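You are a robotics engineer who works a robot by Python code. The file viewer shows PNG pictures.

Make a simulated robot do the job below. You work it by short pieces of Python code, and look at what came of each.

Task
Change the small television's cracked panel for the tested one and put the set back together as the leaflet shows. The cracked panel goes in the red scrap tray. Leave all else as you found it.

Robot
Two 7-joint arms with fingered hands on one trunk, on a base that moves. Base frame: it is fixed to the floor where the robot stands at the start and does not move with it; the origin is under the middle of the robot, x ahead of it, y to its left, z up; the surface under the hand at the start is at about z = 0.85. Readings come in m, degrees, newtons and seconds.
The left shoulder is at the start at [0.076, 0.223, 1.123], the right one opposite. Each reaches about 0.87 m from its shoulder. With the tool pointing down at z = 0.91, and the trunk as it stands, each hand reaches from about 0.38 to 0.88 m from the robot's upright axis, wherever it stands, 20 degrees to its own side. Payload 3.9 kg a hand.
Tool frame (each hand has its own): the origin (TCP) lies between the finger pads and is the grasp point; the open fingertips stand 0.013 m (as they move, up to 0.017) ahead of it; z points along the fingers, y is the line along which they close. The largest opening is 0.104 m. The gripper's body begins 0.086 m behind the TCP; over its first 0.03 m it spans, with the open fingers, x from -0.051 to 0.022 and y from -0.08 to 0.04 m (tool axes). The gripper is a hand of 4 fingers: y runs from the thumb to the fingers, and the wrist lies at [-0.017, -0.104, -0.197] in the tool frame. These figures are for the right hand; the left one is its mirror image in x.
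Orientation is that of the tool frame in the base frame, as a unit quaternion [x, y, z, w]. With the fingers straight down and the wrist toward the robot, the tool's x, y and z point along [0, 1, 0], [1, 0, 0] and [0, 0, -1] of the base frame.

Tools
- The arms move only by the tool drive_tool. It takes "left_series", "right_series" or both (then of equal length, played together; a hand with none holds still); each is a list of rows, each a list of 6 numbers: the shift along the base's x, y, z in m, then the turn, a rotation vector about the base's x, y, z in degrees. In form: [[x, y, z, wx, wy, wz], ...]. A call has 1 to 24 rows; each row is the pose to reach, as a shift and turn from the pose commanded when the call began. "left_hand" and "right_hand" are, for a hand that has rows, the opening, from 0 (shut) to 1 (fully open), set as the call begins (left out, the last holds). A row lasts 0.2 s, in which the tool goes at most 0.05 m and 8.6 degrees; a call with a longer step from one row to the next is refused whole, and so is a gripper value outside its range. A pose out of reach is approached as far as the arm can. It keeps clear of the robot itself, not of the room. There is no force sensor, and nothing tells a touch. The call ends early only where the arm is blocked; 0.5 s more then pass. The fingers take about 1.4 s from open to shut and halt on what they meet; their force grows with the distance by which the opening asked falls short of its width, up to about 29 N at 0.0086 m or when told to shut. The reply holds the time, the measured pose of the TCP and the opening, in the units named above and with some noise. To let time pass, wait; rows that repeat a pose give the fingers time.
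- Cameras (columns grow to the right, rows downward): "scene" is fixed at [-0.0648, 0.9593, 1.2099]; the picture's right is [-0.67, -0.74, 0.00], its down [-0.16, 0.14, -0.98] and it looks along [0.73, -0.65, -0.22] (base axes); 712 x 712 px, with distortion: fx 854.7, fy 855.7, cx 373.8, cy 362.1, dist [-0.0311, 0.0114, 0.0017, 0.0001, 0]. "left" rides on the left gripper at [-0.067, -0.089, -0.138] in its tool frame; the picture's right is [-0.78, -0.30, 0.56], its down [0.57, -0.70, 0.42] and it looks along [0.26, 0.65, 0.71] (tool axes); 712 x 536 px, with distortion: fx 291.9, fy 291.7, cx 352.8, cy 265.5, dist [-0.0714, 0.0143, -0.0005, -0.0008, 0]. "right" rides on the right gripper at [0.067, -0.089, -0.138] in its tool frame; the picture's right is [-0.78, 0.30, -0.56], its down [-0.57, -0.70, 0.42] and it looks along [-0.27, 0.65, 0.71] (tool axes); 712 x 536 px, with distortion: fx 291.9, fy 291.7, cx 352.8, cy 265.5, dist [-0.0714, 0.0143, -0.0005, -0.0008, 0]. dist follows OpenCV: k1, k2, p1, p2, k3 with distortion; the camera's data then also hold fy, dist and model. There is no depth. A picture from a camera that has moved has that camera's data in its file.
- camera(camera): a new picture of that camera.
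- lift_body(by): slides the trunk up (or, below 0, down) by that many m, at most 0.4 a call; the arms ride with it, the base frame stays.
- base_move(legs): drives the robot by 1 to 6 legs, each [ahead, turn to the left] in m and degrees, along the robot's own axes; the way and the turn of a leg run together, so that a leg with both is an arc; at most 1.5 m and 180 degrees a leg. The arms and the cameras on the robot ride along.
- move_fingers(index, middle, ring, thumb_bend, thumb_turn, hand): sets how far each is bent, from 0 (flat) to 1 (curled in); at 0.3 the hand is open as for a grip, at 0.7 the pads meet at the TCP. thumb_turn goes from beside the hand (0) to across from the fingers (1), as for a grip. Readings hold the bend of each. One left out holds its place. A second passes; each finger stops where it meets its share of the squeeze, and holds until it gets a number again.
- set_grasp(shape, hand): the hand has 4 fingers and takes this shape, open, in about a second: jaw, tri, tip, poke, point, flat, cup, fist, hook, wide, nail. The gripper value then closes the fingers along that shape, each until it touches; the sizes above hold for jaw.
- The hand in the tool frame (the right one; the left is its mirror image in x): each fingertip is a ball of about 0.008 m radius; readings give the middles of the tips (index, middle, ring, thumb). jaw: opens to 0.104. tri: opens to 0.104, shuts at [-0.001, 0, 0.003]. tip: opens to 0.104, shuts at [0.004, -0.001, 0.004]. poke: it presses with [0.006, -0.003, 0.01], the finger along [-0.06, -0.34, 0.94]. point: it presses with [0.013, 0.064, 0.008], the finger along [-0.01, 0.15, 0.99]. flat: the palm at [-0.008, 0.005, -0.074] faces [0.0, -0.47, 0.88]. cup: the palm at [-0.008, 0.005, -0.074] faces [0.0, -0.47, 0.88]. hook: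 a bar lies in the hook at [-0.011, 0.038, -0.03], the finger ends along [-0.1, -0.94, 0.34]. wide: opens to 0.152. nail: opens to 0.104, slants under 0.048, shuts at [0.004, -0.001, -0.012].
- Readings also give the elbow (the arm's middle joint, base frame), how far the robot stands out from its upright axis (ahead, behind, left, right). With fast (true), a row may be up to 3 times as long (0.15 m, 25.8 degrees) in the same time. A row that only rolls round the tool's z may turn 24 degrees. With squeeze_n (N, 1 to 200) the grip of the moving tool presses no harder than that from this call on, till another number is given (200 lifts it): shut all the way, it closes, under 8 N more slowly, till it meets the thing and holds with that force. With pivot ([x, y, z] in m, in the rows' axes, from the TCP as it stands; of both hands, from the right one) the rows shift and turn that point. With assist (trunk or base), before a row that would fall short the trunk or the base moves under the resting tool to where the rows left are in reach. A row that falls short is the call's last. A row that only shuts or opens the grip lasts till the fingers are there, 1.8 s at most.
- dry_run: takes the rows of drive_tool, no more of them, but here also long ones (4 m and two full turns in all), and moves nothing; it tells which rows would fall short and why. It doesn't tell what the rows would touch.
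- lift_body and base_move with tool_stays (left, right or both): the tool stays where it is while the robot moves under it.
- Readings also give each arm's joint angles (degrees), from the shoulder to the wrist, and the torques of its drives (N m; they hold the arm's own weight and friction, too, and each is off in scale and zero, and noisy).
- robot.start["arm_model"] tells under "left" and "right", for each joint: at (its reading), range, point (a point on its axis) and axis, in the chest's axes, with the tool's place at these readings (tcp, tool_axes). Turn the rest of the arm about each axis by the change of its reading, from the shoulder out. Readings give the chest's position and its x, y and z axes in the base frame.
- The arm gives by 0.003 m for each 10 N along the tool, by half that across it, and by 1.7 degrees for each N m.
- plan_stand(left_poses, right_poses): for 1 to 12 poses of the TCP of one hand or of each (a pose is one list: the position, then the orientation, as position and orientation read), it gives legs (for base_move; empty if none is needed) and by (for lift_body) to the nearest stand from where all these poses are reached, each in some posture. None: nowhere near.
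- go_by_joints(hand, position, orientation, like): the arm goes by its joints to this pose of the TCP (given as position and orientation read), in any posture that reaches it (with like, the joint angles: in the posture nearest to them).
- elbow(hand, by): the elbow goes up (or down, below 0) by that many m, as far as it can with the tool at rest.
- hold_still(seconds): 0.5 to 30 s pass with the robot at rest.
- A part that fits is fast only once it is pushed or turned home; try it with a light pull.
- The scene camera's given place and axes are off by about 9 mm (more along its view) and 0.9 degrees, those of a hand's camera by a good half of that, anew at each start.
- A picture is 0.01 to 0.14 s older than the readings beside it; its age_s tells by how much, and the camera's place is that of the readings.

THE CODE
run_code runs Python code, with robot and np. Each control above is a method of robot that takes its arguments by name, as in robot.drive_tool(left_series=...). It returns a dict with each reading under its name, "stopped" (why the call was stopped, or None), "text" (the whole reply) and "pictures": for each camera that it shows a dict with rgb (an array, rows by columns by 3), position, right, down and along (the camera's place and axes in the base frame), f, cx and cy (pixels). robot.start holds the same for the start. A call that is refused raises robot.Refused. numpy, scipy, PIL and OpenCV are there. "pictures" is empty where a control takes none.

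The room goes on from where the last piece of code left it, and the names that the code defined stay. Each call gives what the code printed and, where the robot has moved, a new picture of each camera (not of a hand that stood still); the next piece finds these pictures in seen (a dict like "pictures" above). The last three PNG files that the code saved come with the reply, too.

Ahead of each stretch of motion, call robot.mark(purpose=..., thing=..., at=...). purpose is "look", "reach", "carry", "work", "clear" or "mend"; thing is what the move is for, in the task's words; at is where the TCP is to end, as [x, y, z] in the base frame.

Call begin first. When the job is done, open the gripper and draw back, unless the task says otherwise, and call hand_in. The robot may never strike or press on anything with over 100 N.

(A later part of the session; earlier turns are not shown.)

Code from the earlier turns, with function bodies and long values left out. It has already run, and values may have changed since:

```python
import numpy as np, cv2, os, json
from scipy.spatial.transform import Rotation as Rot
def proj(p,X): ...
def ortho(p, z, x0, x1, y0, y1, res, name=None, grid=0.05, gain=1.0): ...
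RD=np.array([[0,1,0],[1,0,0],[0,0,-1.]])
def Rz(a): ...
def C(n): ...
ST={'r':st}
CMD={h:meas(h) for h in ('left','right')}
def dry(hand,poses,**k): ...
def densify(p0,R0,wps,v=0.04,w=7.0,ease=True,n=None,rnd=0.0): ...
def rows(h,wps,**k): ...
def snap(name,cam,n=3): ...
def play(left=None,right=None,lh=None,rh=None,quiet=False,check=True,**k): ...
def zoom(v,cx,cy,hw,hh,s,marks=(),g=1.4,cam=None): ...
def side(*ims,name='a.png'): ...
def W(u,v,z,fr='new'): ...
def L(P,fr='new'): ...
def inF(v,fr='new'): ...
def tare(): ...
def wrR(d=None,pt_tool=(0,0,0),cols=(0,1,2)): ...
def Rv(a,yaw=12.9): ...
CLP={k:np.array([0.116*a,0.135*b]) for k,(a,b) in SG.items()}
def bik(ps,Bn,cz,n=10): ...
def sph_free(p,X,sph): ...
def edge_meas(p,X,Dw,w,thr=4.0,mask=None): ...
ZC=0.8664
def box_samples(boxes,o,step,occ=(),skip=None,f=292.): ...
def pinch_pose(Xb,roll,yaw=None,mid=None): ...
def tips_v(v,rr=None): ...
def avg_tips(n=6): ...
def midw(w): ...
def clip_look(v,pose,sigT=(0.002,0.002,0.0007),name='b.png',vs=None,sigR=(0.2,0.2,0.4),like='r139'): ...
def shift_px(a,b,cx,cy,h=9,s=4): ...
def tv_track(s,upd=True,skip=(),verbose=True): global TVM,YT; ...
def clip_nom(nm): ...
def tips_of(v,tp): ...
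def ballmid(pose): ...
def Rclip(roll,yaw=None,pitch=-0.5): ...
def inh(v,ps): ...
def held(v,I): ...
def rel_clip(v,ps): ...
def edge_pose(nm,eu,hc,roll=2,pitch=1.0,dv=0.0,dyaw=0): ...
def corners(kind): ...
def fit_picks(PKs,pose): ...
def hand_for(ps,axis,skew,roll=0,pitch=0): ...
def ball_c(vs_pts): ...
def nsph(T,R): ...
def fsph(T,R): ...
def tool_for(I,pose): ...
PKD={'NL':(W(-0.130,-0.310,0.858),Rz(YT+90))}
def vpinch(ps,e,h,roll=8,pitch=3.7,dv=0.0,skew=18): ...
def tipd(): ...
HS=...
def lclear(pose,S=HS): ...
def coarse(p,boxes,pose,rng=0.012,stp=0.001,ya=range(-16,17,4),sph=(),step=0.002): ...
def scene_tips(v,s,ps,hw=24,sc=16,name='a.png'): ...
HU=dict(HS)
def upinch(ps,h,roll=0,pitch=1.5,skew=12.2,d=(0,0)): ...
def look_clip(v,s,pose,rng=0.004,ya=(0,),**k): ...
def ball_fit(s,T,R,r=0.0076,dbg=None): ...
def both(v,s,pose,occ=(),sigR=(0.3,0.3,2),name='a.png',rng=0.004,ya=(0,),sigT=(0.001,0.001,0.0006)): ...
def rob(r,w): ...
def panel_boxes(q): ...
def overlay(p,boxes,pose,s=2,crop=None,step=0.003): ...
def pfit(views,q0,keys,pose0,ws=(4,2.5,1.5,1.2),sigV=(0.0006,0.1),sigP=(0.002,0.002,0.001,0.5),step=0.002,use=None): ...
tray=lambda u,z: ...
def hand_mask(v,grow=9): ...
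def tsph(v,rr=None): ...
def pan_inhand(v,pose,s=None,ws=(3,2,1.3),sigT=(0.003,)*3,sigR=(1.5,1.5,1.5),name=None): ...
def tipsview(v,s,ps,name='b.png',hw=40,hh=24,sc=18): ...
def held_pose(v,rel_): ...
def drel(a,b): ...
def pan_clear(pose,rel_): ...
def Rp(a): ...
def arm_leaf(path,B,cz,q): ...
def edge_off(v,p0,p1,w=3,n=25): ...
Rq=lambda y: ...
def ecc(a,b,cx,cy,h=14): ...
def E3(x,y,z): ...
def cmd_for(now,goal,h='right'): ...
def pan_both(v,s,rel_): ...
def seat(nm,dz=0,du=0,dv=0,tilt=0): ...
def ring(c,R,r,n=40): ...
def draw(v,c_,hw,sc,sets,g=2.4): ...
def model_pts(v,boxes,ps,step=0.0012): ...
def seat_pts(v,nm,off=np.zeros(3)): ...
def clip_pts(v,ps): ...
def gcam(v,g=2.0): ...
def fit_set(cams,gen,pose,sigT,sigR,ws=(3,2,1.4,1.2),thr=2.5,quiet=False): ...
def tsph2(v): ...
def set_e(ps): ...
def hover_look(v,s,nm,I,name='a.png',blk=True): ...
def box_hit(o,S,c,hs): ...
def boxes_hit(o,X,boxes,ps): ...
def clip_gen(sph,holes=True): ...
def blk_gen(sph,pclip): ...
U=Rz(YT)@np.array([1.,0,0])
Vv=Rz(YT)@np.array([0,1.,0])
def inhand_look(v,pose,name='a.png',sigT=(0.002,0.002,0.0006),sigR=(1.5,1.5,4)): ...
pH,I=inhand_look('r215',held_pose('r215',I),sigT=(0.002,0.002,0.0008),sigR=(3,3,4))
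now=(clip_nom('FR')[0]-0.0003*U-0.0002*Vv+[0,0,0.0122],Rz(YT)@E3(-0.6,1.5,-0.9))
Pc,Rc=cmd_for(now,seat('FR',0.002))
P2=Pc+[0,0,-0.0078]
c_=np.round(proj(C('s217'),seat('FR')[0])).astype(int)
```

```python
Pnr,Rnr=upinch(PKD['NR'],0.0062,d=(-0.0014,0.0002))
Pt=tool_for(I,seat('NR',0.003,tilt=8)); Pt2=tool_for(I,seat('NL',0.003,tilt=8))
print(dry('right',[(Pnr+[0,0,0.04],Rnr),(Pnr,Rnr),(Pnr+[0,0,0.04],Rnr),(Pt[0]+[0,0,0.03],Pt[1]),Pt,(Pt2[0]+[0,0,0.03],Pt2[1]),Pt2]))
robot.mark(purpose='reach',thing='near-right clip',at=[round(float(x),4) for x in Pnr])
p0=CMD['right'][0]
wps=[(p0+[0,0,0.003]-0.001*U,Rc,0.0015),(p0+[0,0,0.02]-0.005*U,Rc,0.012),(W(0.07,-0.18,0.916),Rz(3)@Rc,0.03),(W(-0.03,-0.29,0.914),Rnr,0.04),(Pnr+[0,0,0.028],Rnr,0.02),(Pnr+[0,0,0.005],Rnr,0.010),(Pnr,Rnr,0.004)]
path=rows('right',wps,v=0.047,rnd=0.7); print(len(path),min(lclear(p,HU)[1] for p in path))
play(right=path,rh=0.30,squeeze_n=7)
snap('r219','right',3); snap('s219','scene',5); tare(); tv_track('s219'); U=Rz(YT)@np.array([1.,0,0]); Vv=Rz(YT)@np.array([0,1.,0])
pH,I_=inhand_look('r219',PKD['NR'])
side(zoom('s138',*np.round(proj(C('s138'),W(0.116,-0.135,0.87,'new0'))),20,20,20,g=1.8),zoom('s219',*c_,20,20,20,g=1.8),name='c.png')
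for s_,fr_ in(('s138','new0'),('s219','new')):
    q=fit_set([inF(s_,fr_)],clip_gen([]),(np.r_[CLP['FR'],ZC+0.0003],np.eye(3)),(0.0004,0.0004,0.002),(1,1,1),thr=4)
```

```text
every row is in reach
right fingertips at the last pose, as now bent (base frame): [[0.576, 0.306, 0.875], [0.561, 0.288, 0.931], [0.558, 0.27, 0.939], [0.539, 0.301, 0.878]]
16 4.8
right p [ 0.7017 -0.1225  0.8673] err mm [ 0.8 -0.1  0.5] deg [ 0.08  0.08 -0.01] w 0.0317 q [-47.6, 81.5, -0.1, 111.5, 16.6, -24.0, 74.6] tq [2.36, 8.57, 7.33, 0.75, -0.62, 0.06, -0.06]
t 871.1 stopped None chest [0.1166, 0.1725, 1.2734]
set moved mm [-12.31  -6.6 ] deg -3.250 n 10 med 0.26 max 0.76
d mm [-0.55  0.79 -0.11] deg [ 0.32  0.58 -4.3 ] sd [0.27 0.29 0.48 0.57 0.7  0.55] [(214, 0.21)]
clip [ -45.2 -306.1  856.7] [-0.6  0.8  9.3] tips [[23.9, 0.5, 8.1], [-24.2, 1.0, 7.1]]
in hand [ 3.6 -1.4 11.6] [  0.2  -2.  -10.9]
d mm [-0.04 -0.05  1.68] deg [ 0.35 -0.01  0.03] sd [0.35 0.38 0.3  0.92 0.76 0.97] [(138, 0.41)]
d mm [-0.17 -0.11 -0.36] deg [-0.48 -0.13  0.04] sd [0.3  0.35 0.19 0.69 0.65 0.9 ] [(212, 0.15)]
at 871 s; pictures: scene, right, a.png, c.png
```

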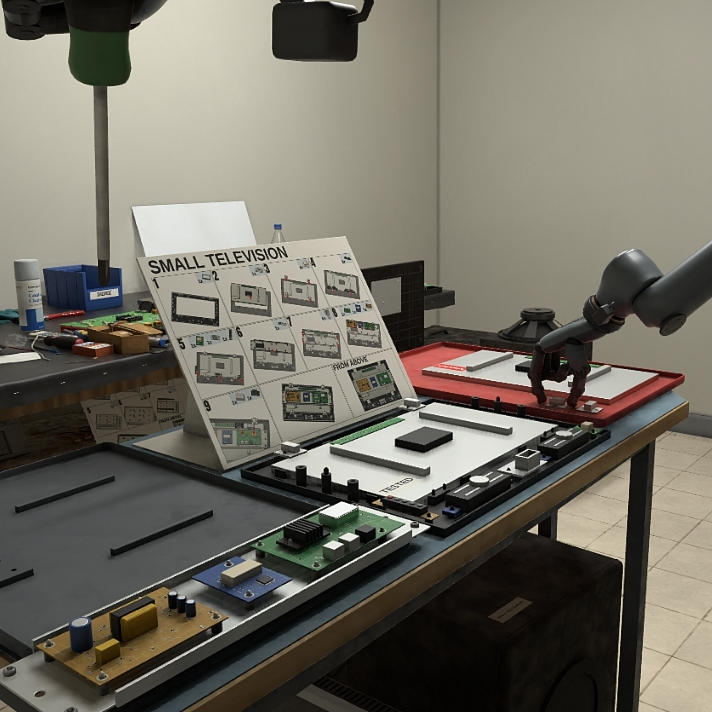

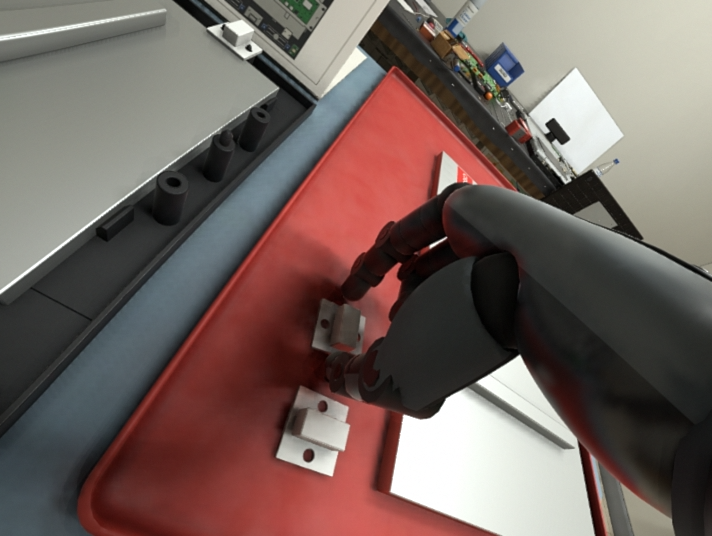

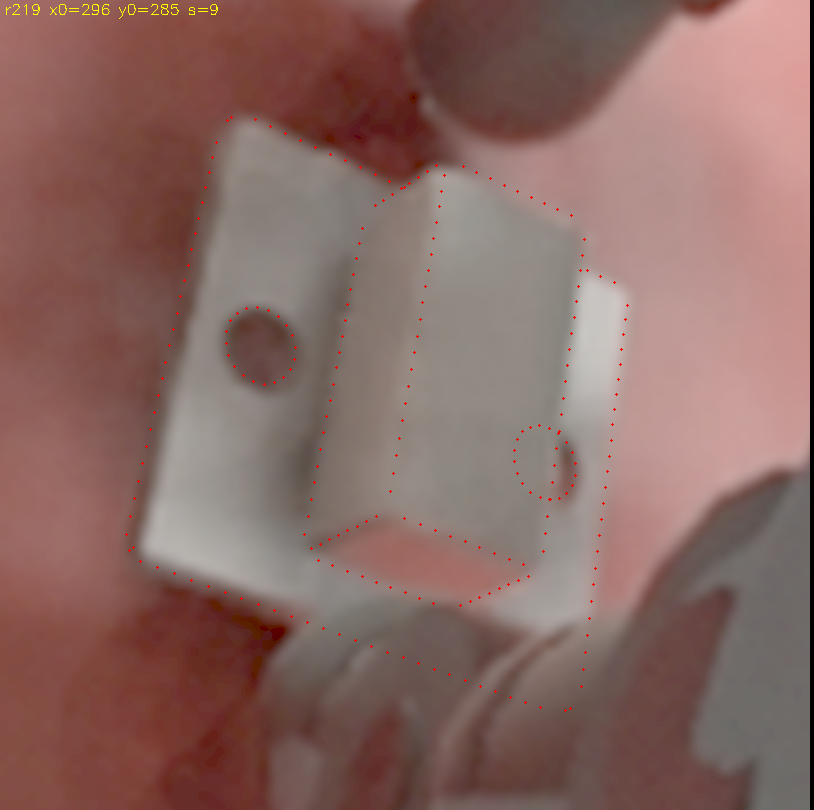

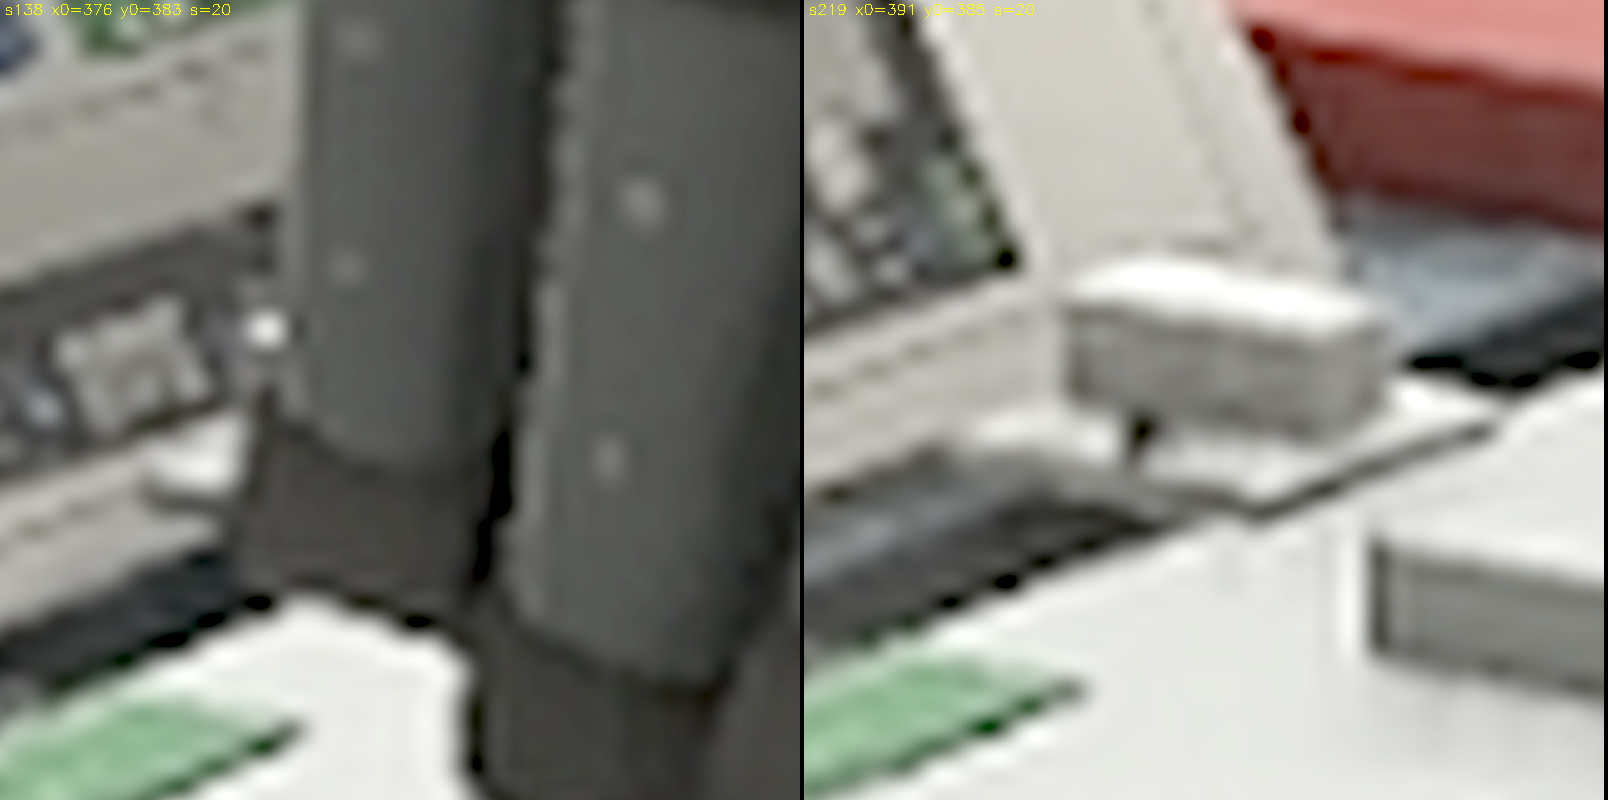

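```python
play(right=[(Pnr,Rnr)]*2,rh=0.0,squeeze_n=7)
print(tipd(),ST['r']['right_fingertips'],ST['r']['right_bend'],np.round(wrR(),1))
snap('r220','right',3); snap('s220','scene',3)
pH,I=inhand_look('r220',pH)
# the speaker's edge beside the near seats, from earlier close views
side(ortho(inF('r161','new1'),0.872,-0.165,-0.095,-0.175,-0.105,0.0001,grid=0.01,gain=2.2),ortho(inF('r195','new2'),0.872,-0.165,-0.095,0.105,0.175,0.0001,grid=0.01,gain=2.2),name='b.png')
print(inF('r161','new1')['position'],inF('r195','new2')['position'])
```

```text
right p [ 0.701  -0.1216  0.8681] err mm [0.1 0.8 1.3] deg [ 0.08  0.08 -0.01] w 0.017 q [-47.7, 81.7, 0.0, 111.6, 16.9, -24.0, 74.7] tq [3.62, 7.85, 7.62, -0.13, -0.79, -0.09, -0.07]
t 872.8 stopped None chest [0.1163, 0.1726, 1.2733]
36.9 [[0.0082, 0.0127, 0.0036], [-0.0109, -0.0039, -0.0528], [-0.0303, -0.0068, -0.0599], [-0.0009, -0.0231, 0.0032]] [0.66, 0.97, 0.99, 0.6, 1.0] [-4.3  0.2  3.2  0.   0.   0. ]
d mm [-0.23  0.76  0.07] deg [ 0.61 -0.97 -2.44] sd [0.25 0.28 0.46 0.5  0.83 0.54] [(189, 0.15)]
clip [ -47.6 -305.7  856.8] [ 0.1 -0.1 12.8] tips [[17.7, 1.7, 7.9], [-19.2, 1.8, 7.7]]
in hand [ 2.2 -4.2 11.2] [ -0.6  -1.1 -14.5]
[-0.2039636  -0.1996003   1.00563469] [-0.11977907  0.00254524  1.0950955 ]
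at 873 s; pictures: scene, right, a.png, b.png
```

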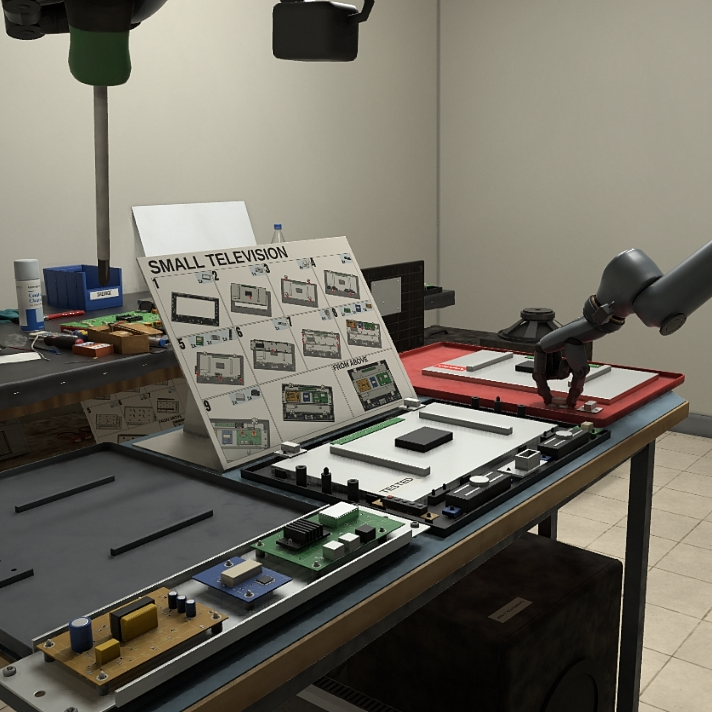

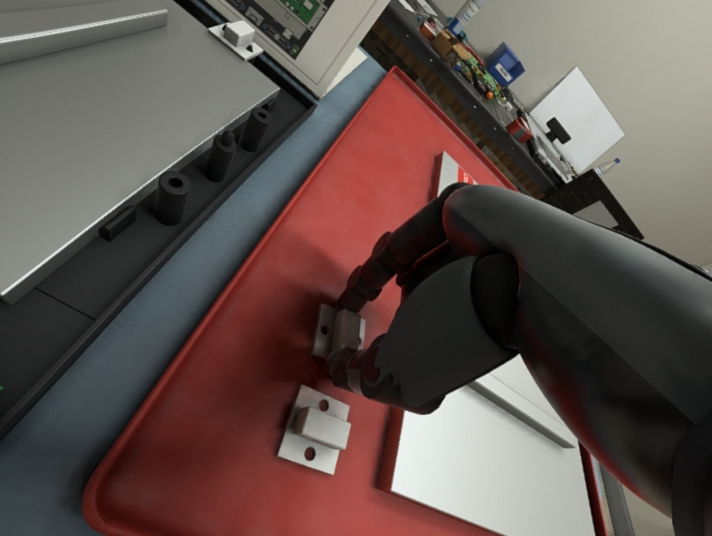

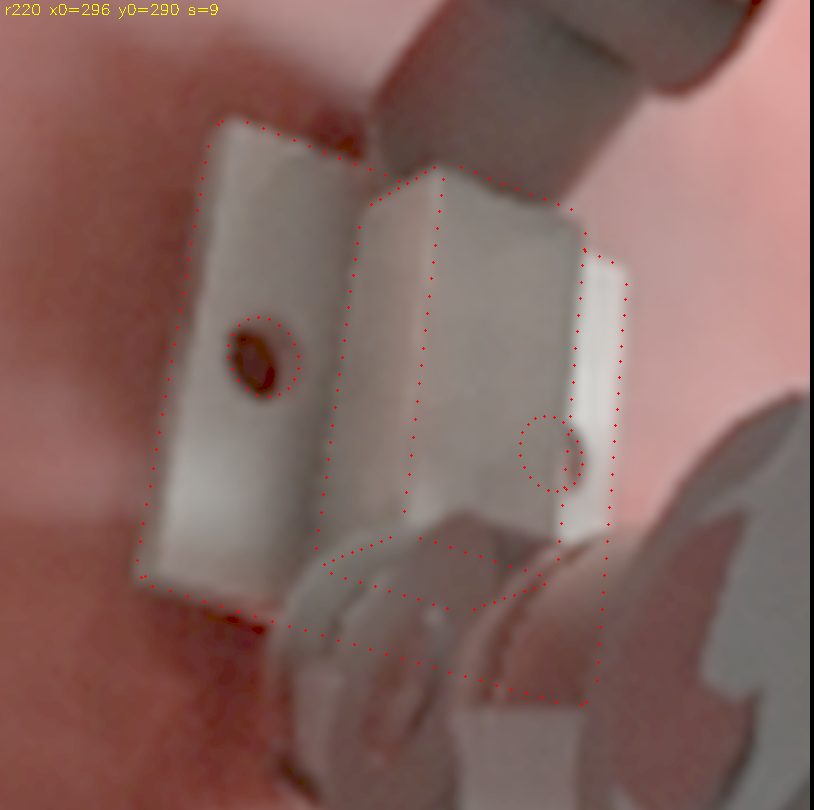

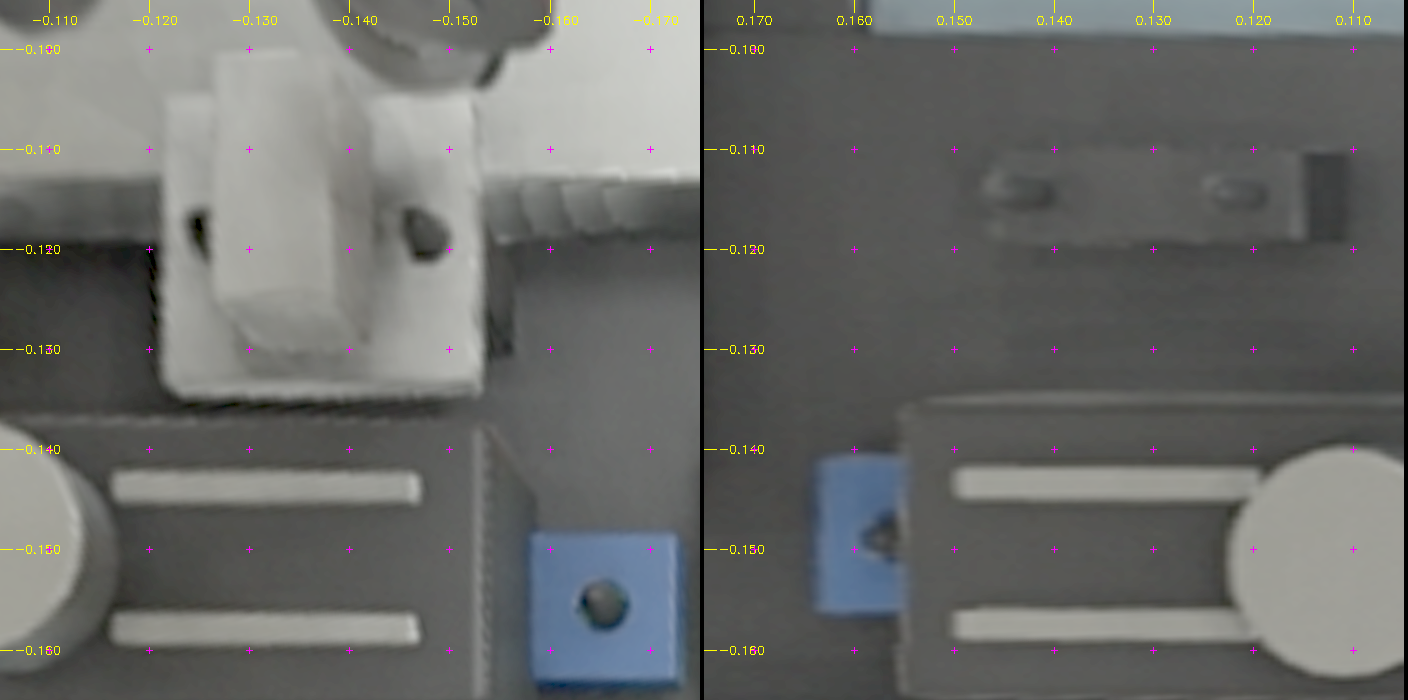

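```python
TL=11
Ph=tool_for(I,seat('NR',0.0135,du=-0.0003,tilt=TL)); Pe=tool_for(I,seat('NR',0.0035,tilt=TL))
robot.mark(purpose='carry',thing='near-right clip',at=[round(float(x),4) for x in Pe[0]])
wps=[(Pnr+[0,0,0.02],Rnr,0.007),(W(-0.06,-0.285,0.912),Rnr,0.022),(W(-0.105,-0.17,0.914),Ph[1],0.035),(Ph[0]+[0,0,0.012],Ph[1],0.02),(Ph[0],Ph[1],0.006)]
path=rows('right',wps,v=0.045,rnd=0.7); print(len(path))
play(right=path)
print(tipd(),ST['r']['right_fingertips']); snap('r221','right',4); snap('s221','scene',4); tare()
pC,pS,I2=hover_look('r221','s221','NR',I)
```

```text
14
right p [0.6069 0.0342 0.89  ] err mm [-0.6 -1.1 -0.7] deg [ 0.1   0.15 -0.08] w 0.0163 q [-22.2, 80.9, -21.1, 137.7, 22.2, -70.2, 90.1] tq [5.13, 7.95, 6.93, 2.7, -1.45, 0.07, 0.0]
t 876.0 stopped None chest [0.1171, 0.1734, 1.2678]
36.9 [[0.0086, 0.0133, 0.0042], [-0.0113, -0.003, -0.0578], [-0.0299, -0.0054, -0.0633], [-0.0006, -0.0224, 0.0021]]
d mm [0.42 0.13 0.1 ] deg [-0.33  2.26 -0.3 ] sd [0.29 0.31 0.53 0.65 1.08 0.67] [(196, 0.24)]
clip [-113.3 -134.6  879.7] [-0.5 13.4 -0.3] tips [[17.7, 1.8, 7.9], [-19.2, 1.6, 7.9]]
d mm [ 0.65  1.33 -0.01] deg [ 0.  0. -0.] sd [0.11 0.21 0.3  0.05 0.05 0.05] [(120, 0.29)]
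panel says camera offset [ 0.4 -0.3  1. ] block says [ 0.6  1.3 -0. ]
clip vs seat: hand [ 1.7 -1.  13. ] scene [ 1.7 -1.1 13.3]
at 876 s; pictures: scene, right, a.png
```

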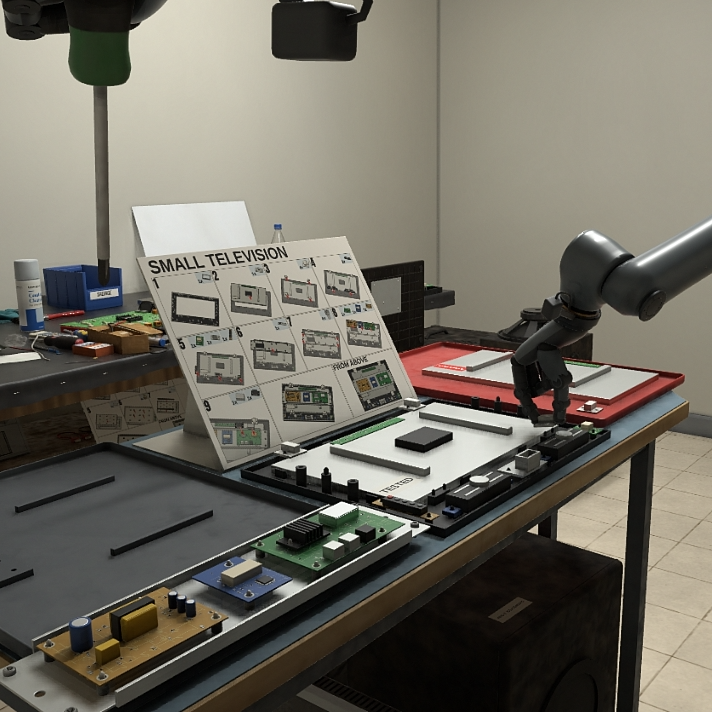

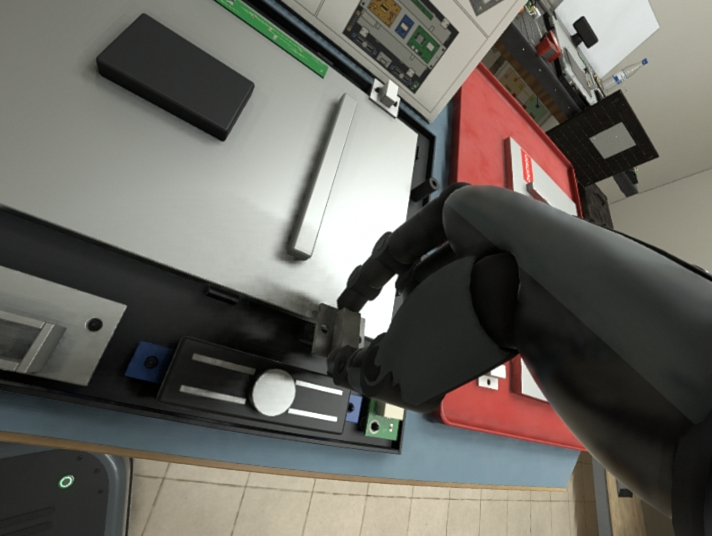

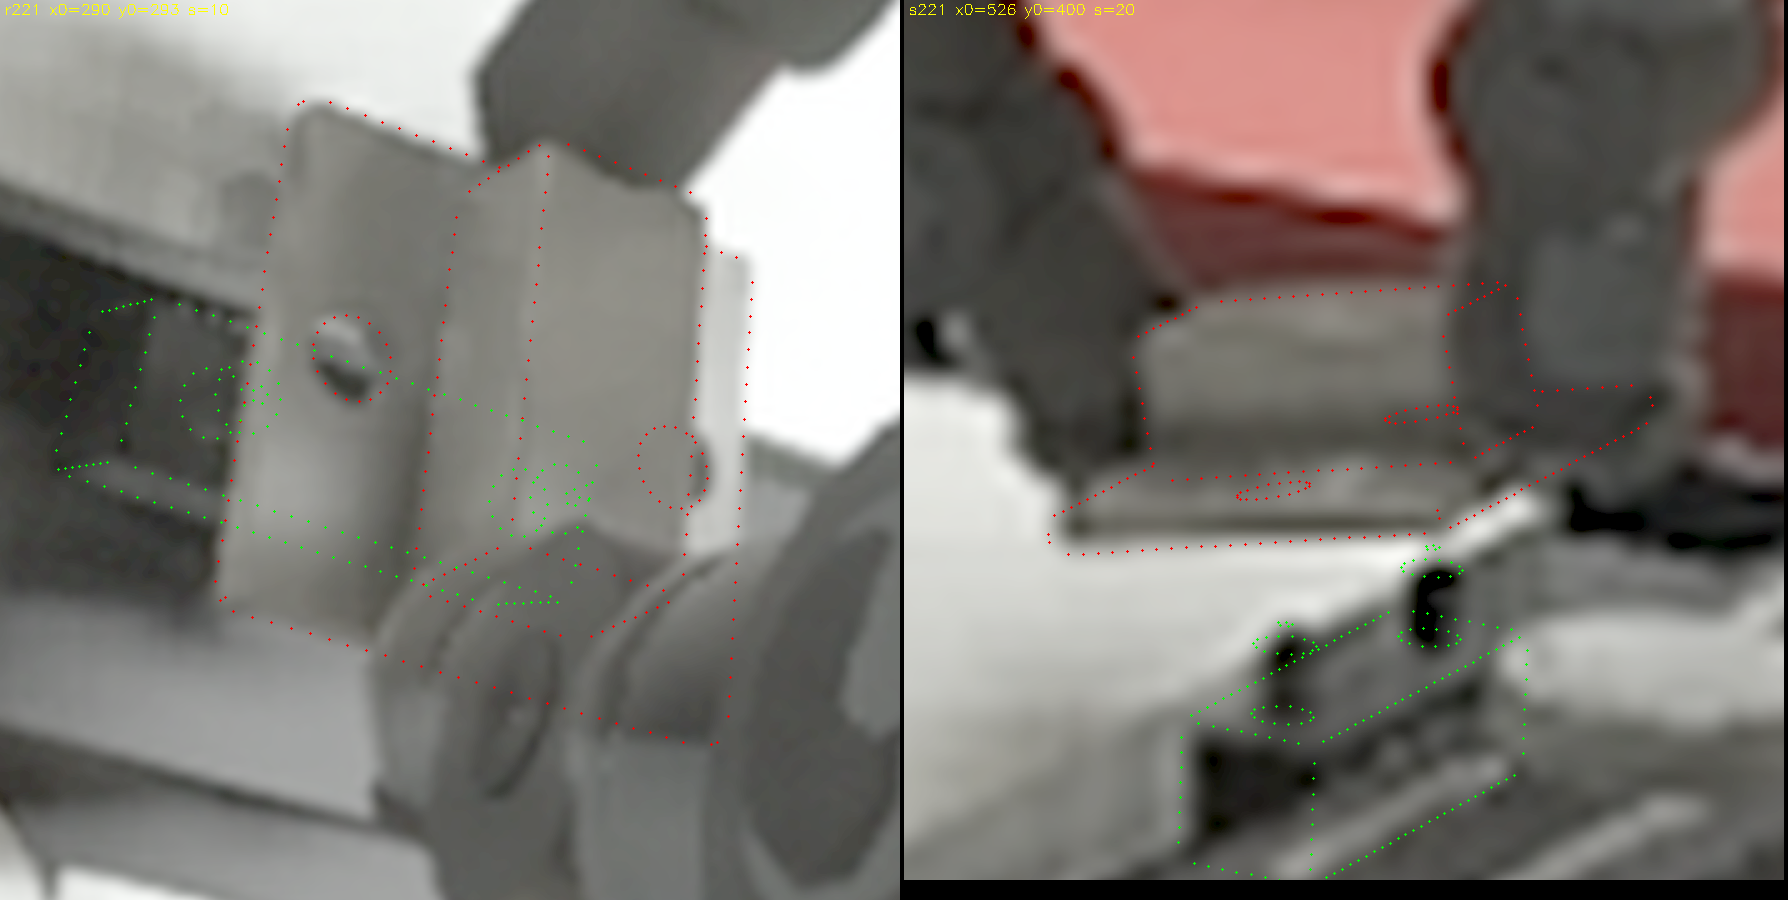

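```python
now=(clip_nom('NR')[0]+0.0016*U-0.0007*Vv+[0,0,0.0131],Rz(YT)@E3(-0.3,12,0))
Pc,Rc=cmd_for(now,seat('NR',0.0028,du=0.0002,tilt=11)); tare()
play(right=rows('right',[(Pc+[0,0,0.007],Rc,0.002),(Pc,Rc,0.0018)],ease=False))
print(tipd(),np.round(wrR(),1)); snap('r222','right',4); snap('s222','scene',4)
pC,pS,I3=hover_look('r222','s222','NR',I,blk=True); print(np.round((I3[0]-I2[0])*1e3,2))
```

```text
right p [0.6057 0.0366 0.8809] err mm [-0.1  0.9  0.5] deg [-0.08 -0.07 -0.02] w 0.0163 q [-22.4, 79.3, -22.9, 136.7, 18.5, -69.3, 90.9] tq [3.96, 8.35, 6.77, 2.88, -0.98, -0.03, -0.03]
t 877.4 stopped None chest [0.1171, 0.1735, 1.2679]
35.6 [1.3 0.4 0.8 0.  0.  0. ]
d mm [0.56 0.22 0.23] deg [-0.34  0.94 -0.18] sd [0.26 0.3  0.52 0.7  1.02 0.5 ] [(192, 0.19)]
clip [-114.8 -133.4  871.8] [-0.3 10.9 -0.2] tips [[17.7, 1.7, 7.3], [-17.8, 0.0, 7.4]]
d mm [ 1.02 -0.24  0.02] deg [ 0. -0. -0.] sd [0.2  0.28 0.3  0.05 0.05 0.05] [(53, 0.25)]
panel says camera offset [ 1.9 -1.   0.2] block says [ 1.  -0.2  0. ]
clip vs seat: hand [-0.1  1.7  5.1] scene [-0.3  1.8  4.6]
[ 0.13  0.12 -0.13]
at 877 s; pictures: scene, right, a.png
```

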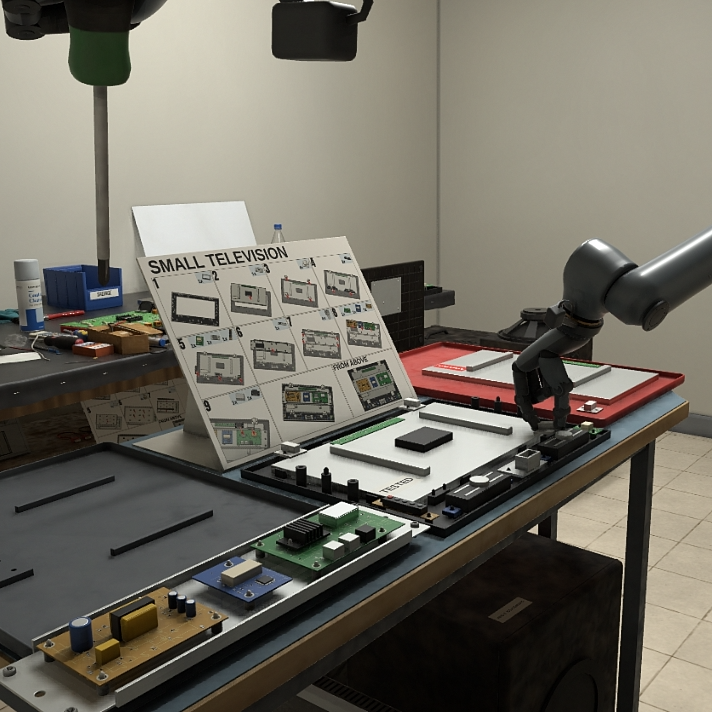

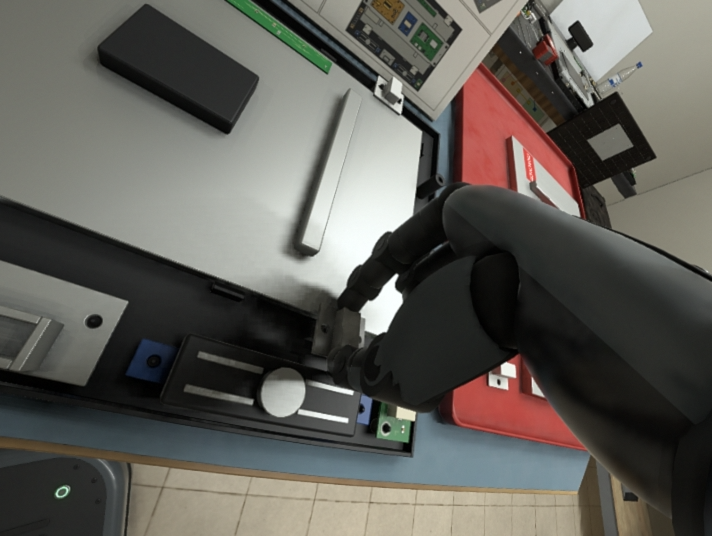

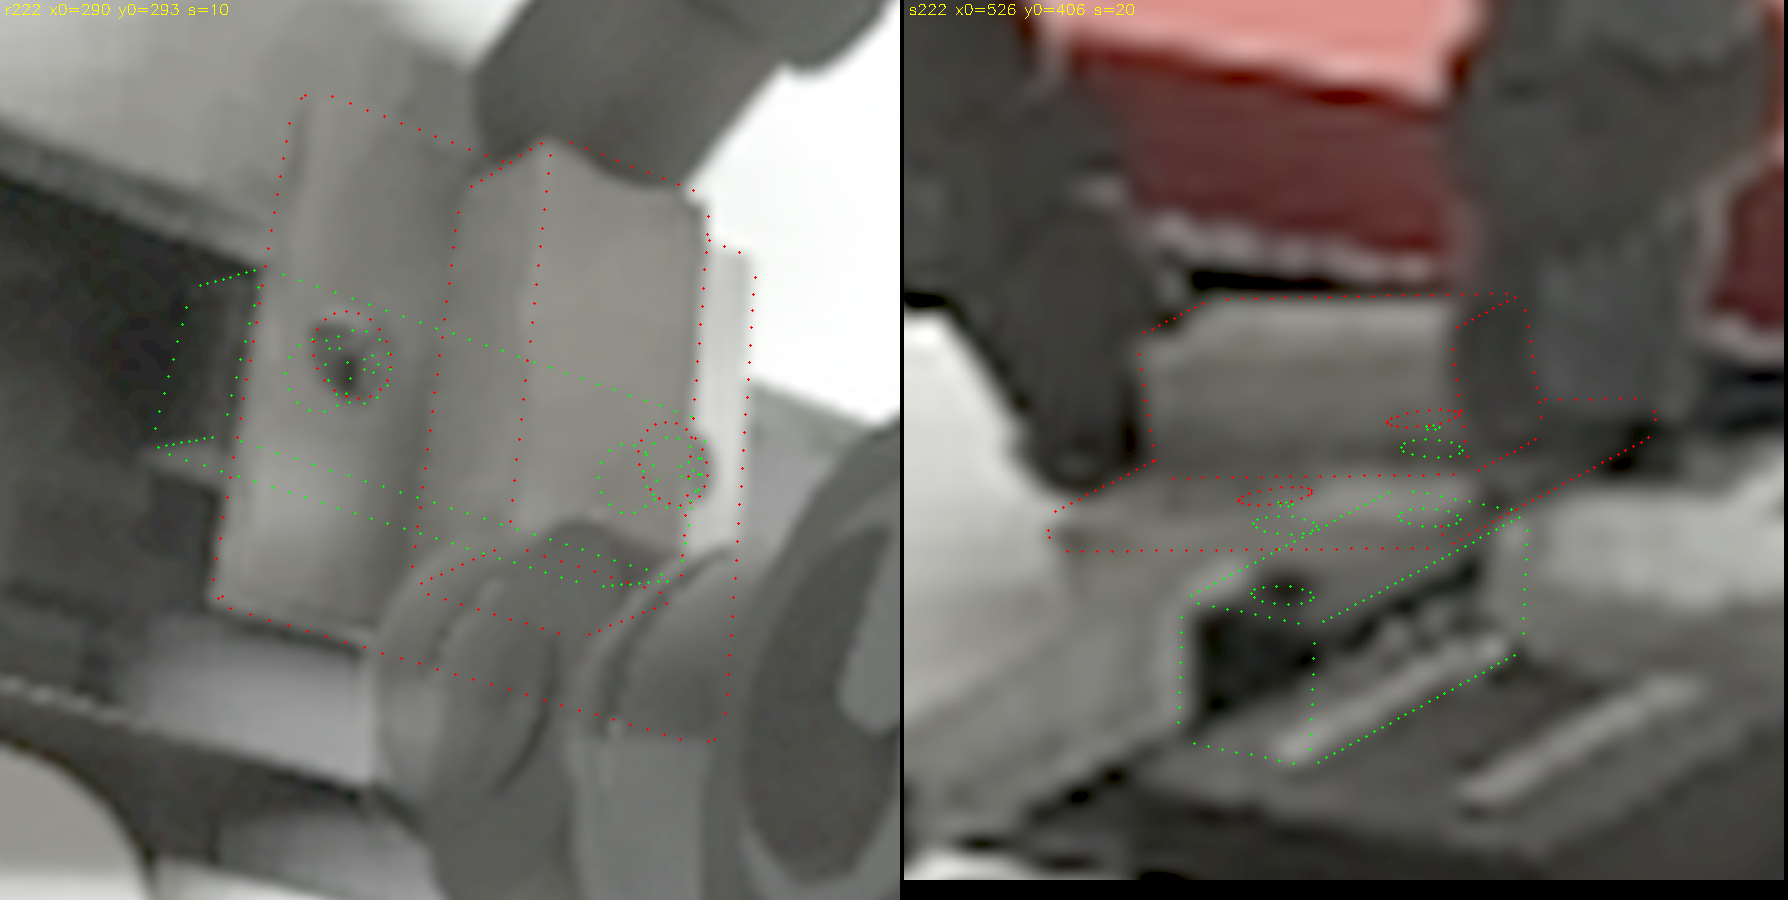

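```python
Pc=Pc+[0,0,-0.0022]-0.0006*Vv
play(right=rows('right',[(Pc,Rc)],n=2,ease=False))
print(tipd(),np.round(wrR(),1)); snap('r223','right',4); snap('s223','scene',4)
pC,pS,I3=hover_look('r223','s223','NR',I,blk=True); print(np.round((I3[0]-I2[0])*1e3,2))
side(zoom('r222',340,330,40,40,10,g=2.2),zoom('r223',340,330,40,40,10,g=2.2),name='b.png')
```

```text
right p [0.6056 0.0368 0.8804] err mm [-0.3  1.7  2.2] deg [-0.16 -0.15 -0.01] w 0.0164 q [-22.3, 79.2, -23.0, 136.6, 18.4, -69.2, 90.8] tq [3.38, 8.14, 5.12, 2.75, -0.67, -0.16, -0.12]
t 877.9 stopped None chest [0.1168, 0.1736, 1.2679]
35.6 [2.8 1.1 2.2 0.  0.  0. ]
d mm [0.56 0.05 0.34] deg [-1.28  0.98 -0.33] sd [0.26 0.3  0.52 0.71 1.01 0.49] [(193, 0.24)]
clip [-114.9 -133.4  871.4] [-1.2 10.9 -0.3] tips [[17.7, 1.8, 7.3], [-17.8, 0.0, 7.3]]
d mm [ 1.14 -0.63  0.02] deg [ 0. -0. -0.] sd [0.21 0.31 0.3  0.05 0.05 0.05] [(46, 0.27)]
panel says camera offset [ 1.  -0.3  2.4] block says [ 1.1 -0.6  0. ]
clip vs seat: hand [-0.3  2.2  4.7] scene [-0.3  2.4  4. ]
[-0.05  0.15 -0.24]
at 878 s; pictures: scene, a.png, b.png
```

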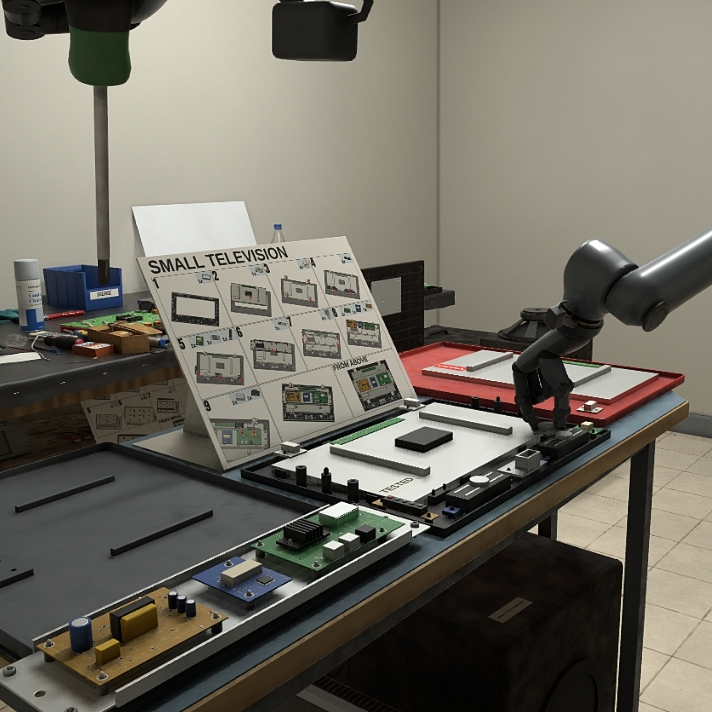

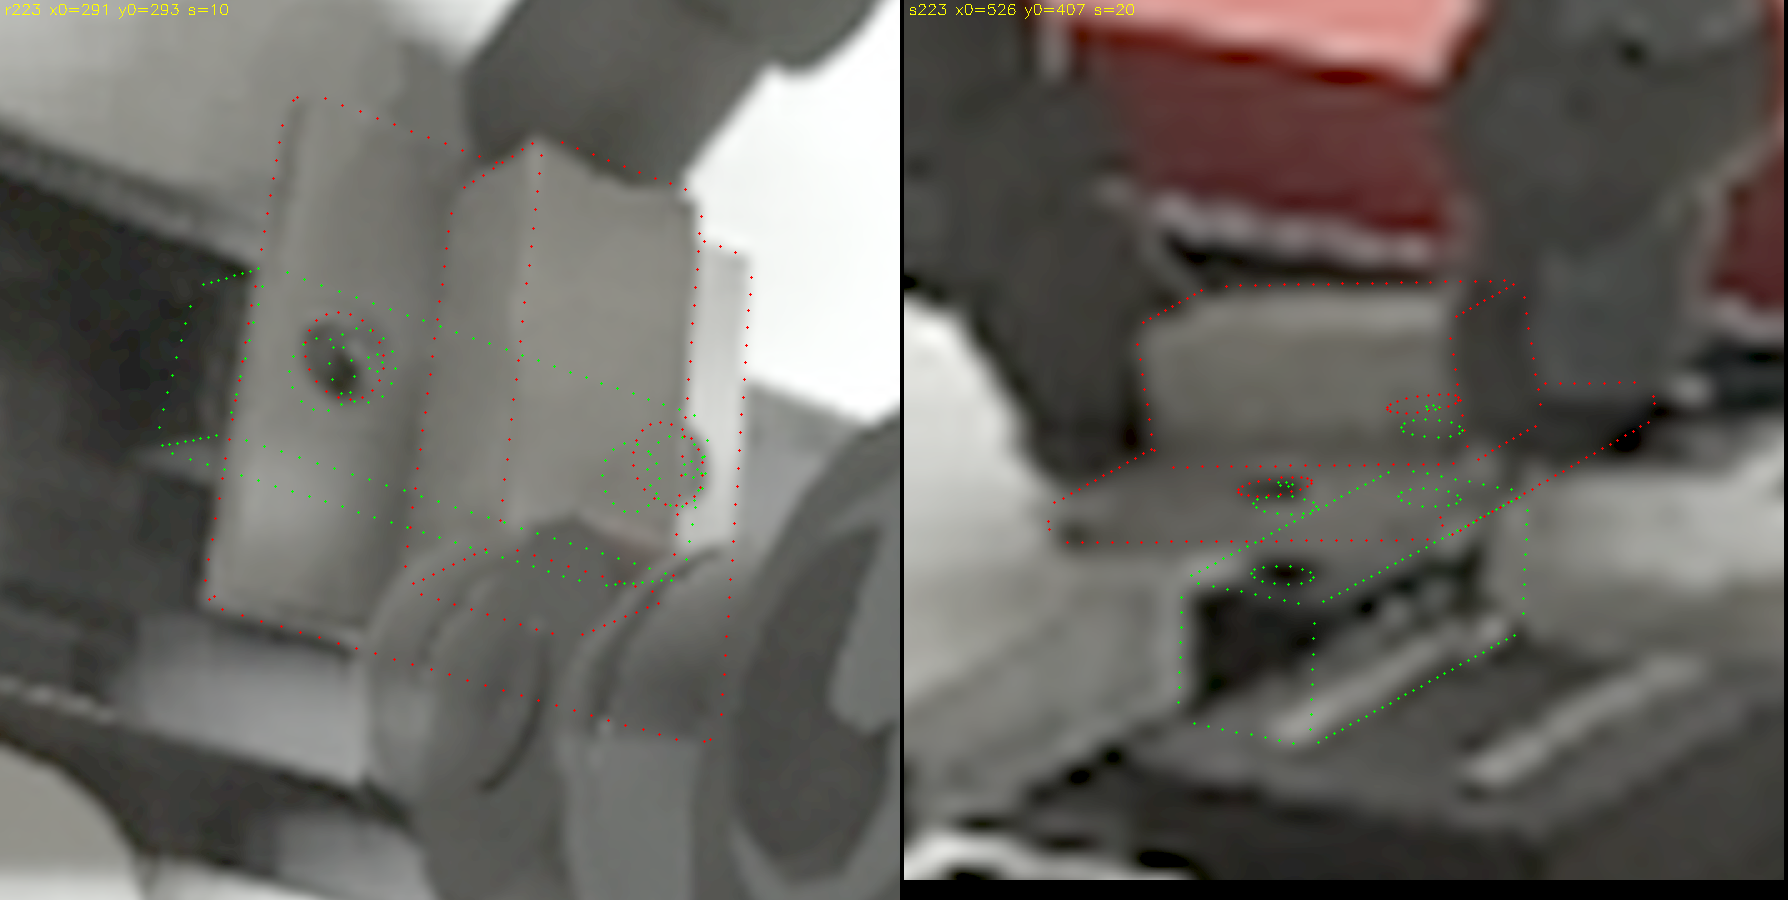

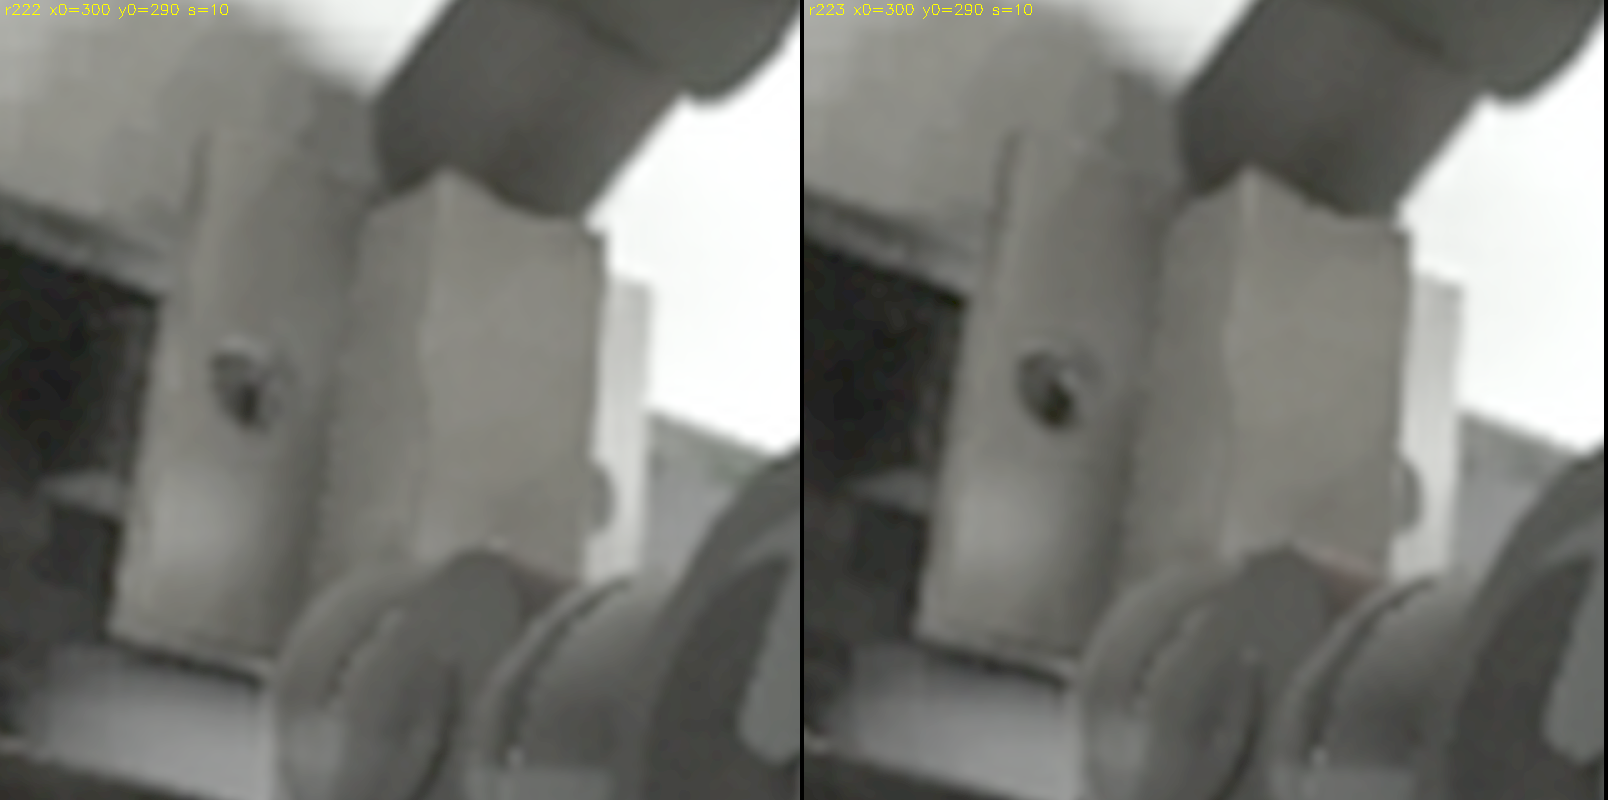

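```python
Rlev=Rv(-7,YT)@Rc   # hand for the press: nearly upright
def press_pose(nm,h,R,mid=np.array([0.0036,-0.0015,0.0035])): return clip_nom(nm)[0]+[0,0,0.010+h]-R@mid
Pup=press_pose('NR',0.0125,Rlev); print(np.round(L(Pc)*1e3,1),np.round(L(Pup)*1e3,1),np.round(Rot.from_matrix((Rz(-YT)@Rlev)@RD.T).as_euler('xyz',degrees=True),1))
robot.mark(purpose='work',thing='near-right clip',at=[round(float(x),4) for x in press_pose('NR',0.0085,Rlev)])
path=[(Pc+[0,0,0.0012],Rc),(Pc+[0,0,0.0018],Rc)]+densify(Pc+[0,0,0.0018],Rc,[(Pc+[0,0,0.008],Rc,0.003),(Pup,Rlev,0.004,3)],ease=False)
play(right=path,rh=0.29)
snap('r224','right',4); snap('s224','scene',5); tv_track('s224',upd=False)
q=fit_set([inF('s224')],clip_gen([(L(c),r+0.001) for c,r in tsph2('r224')]),(np.r_[CLP['NR'],ZC+0.0003],np.eye(3)),(0.0004,0.0004,0.002),(3,3,2),thr=4)
c_=np.round(proj(C('s224'),seat('NR',0.004)[0])).astype(int)
side(zoom('r224',330,340,45,45,9,g=2.0),draw('s224',c_,20,20,[(clip_pts('s224',seat('NR')),(255,0,0))],g=1.8),name='a.png')
```

```text
[-112.2 -137.9  878.2] [-115.  -138.7  892.7] [ -1.1   1.9 -14.5]
right p [0.6029 0.0352 0.8914] err mm [-0.3  1.4 -1.3] deg [-0.07 -0.04  0.02] w 0.0324 q [-28.3, 78.8, -22.3, 138.4, 6.1, -67.3, 96.6] tq [4.56, 7.95, 6.93, 3.74, -1.41, 0.08, 0.1]
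t 879.7 stopped None chest [0.1162, 0.1743, 1.2717]
set moved mm [-12.2   -6.58] deg -3.228 n 8 med 0.28 max 0.85
d mm [-0.12 -0.08  1.24] deg [-0.25  0.19  0.84] sd [0.27 0.37 0.2  1.   1.   1.69] [(220, 0.3)]
at 880 s; pictures: scene, right, a.png
```

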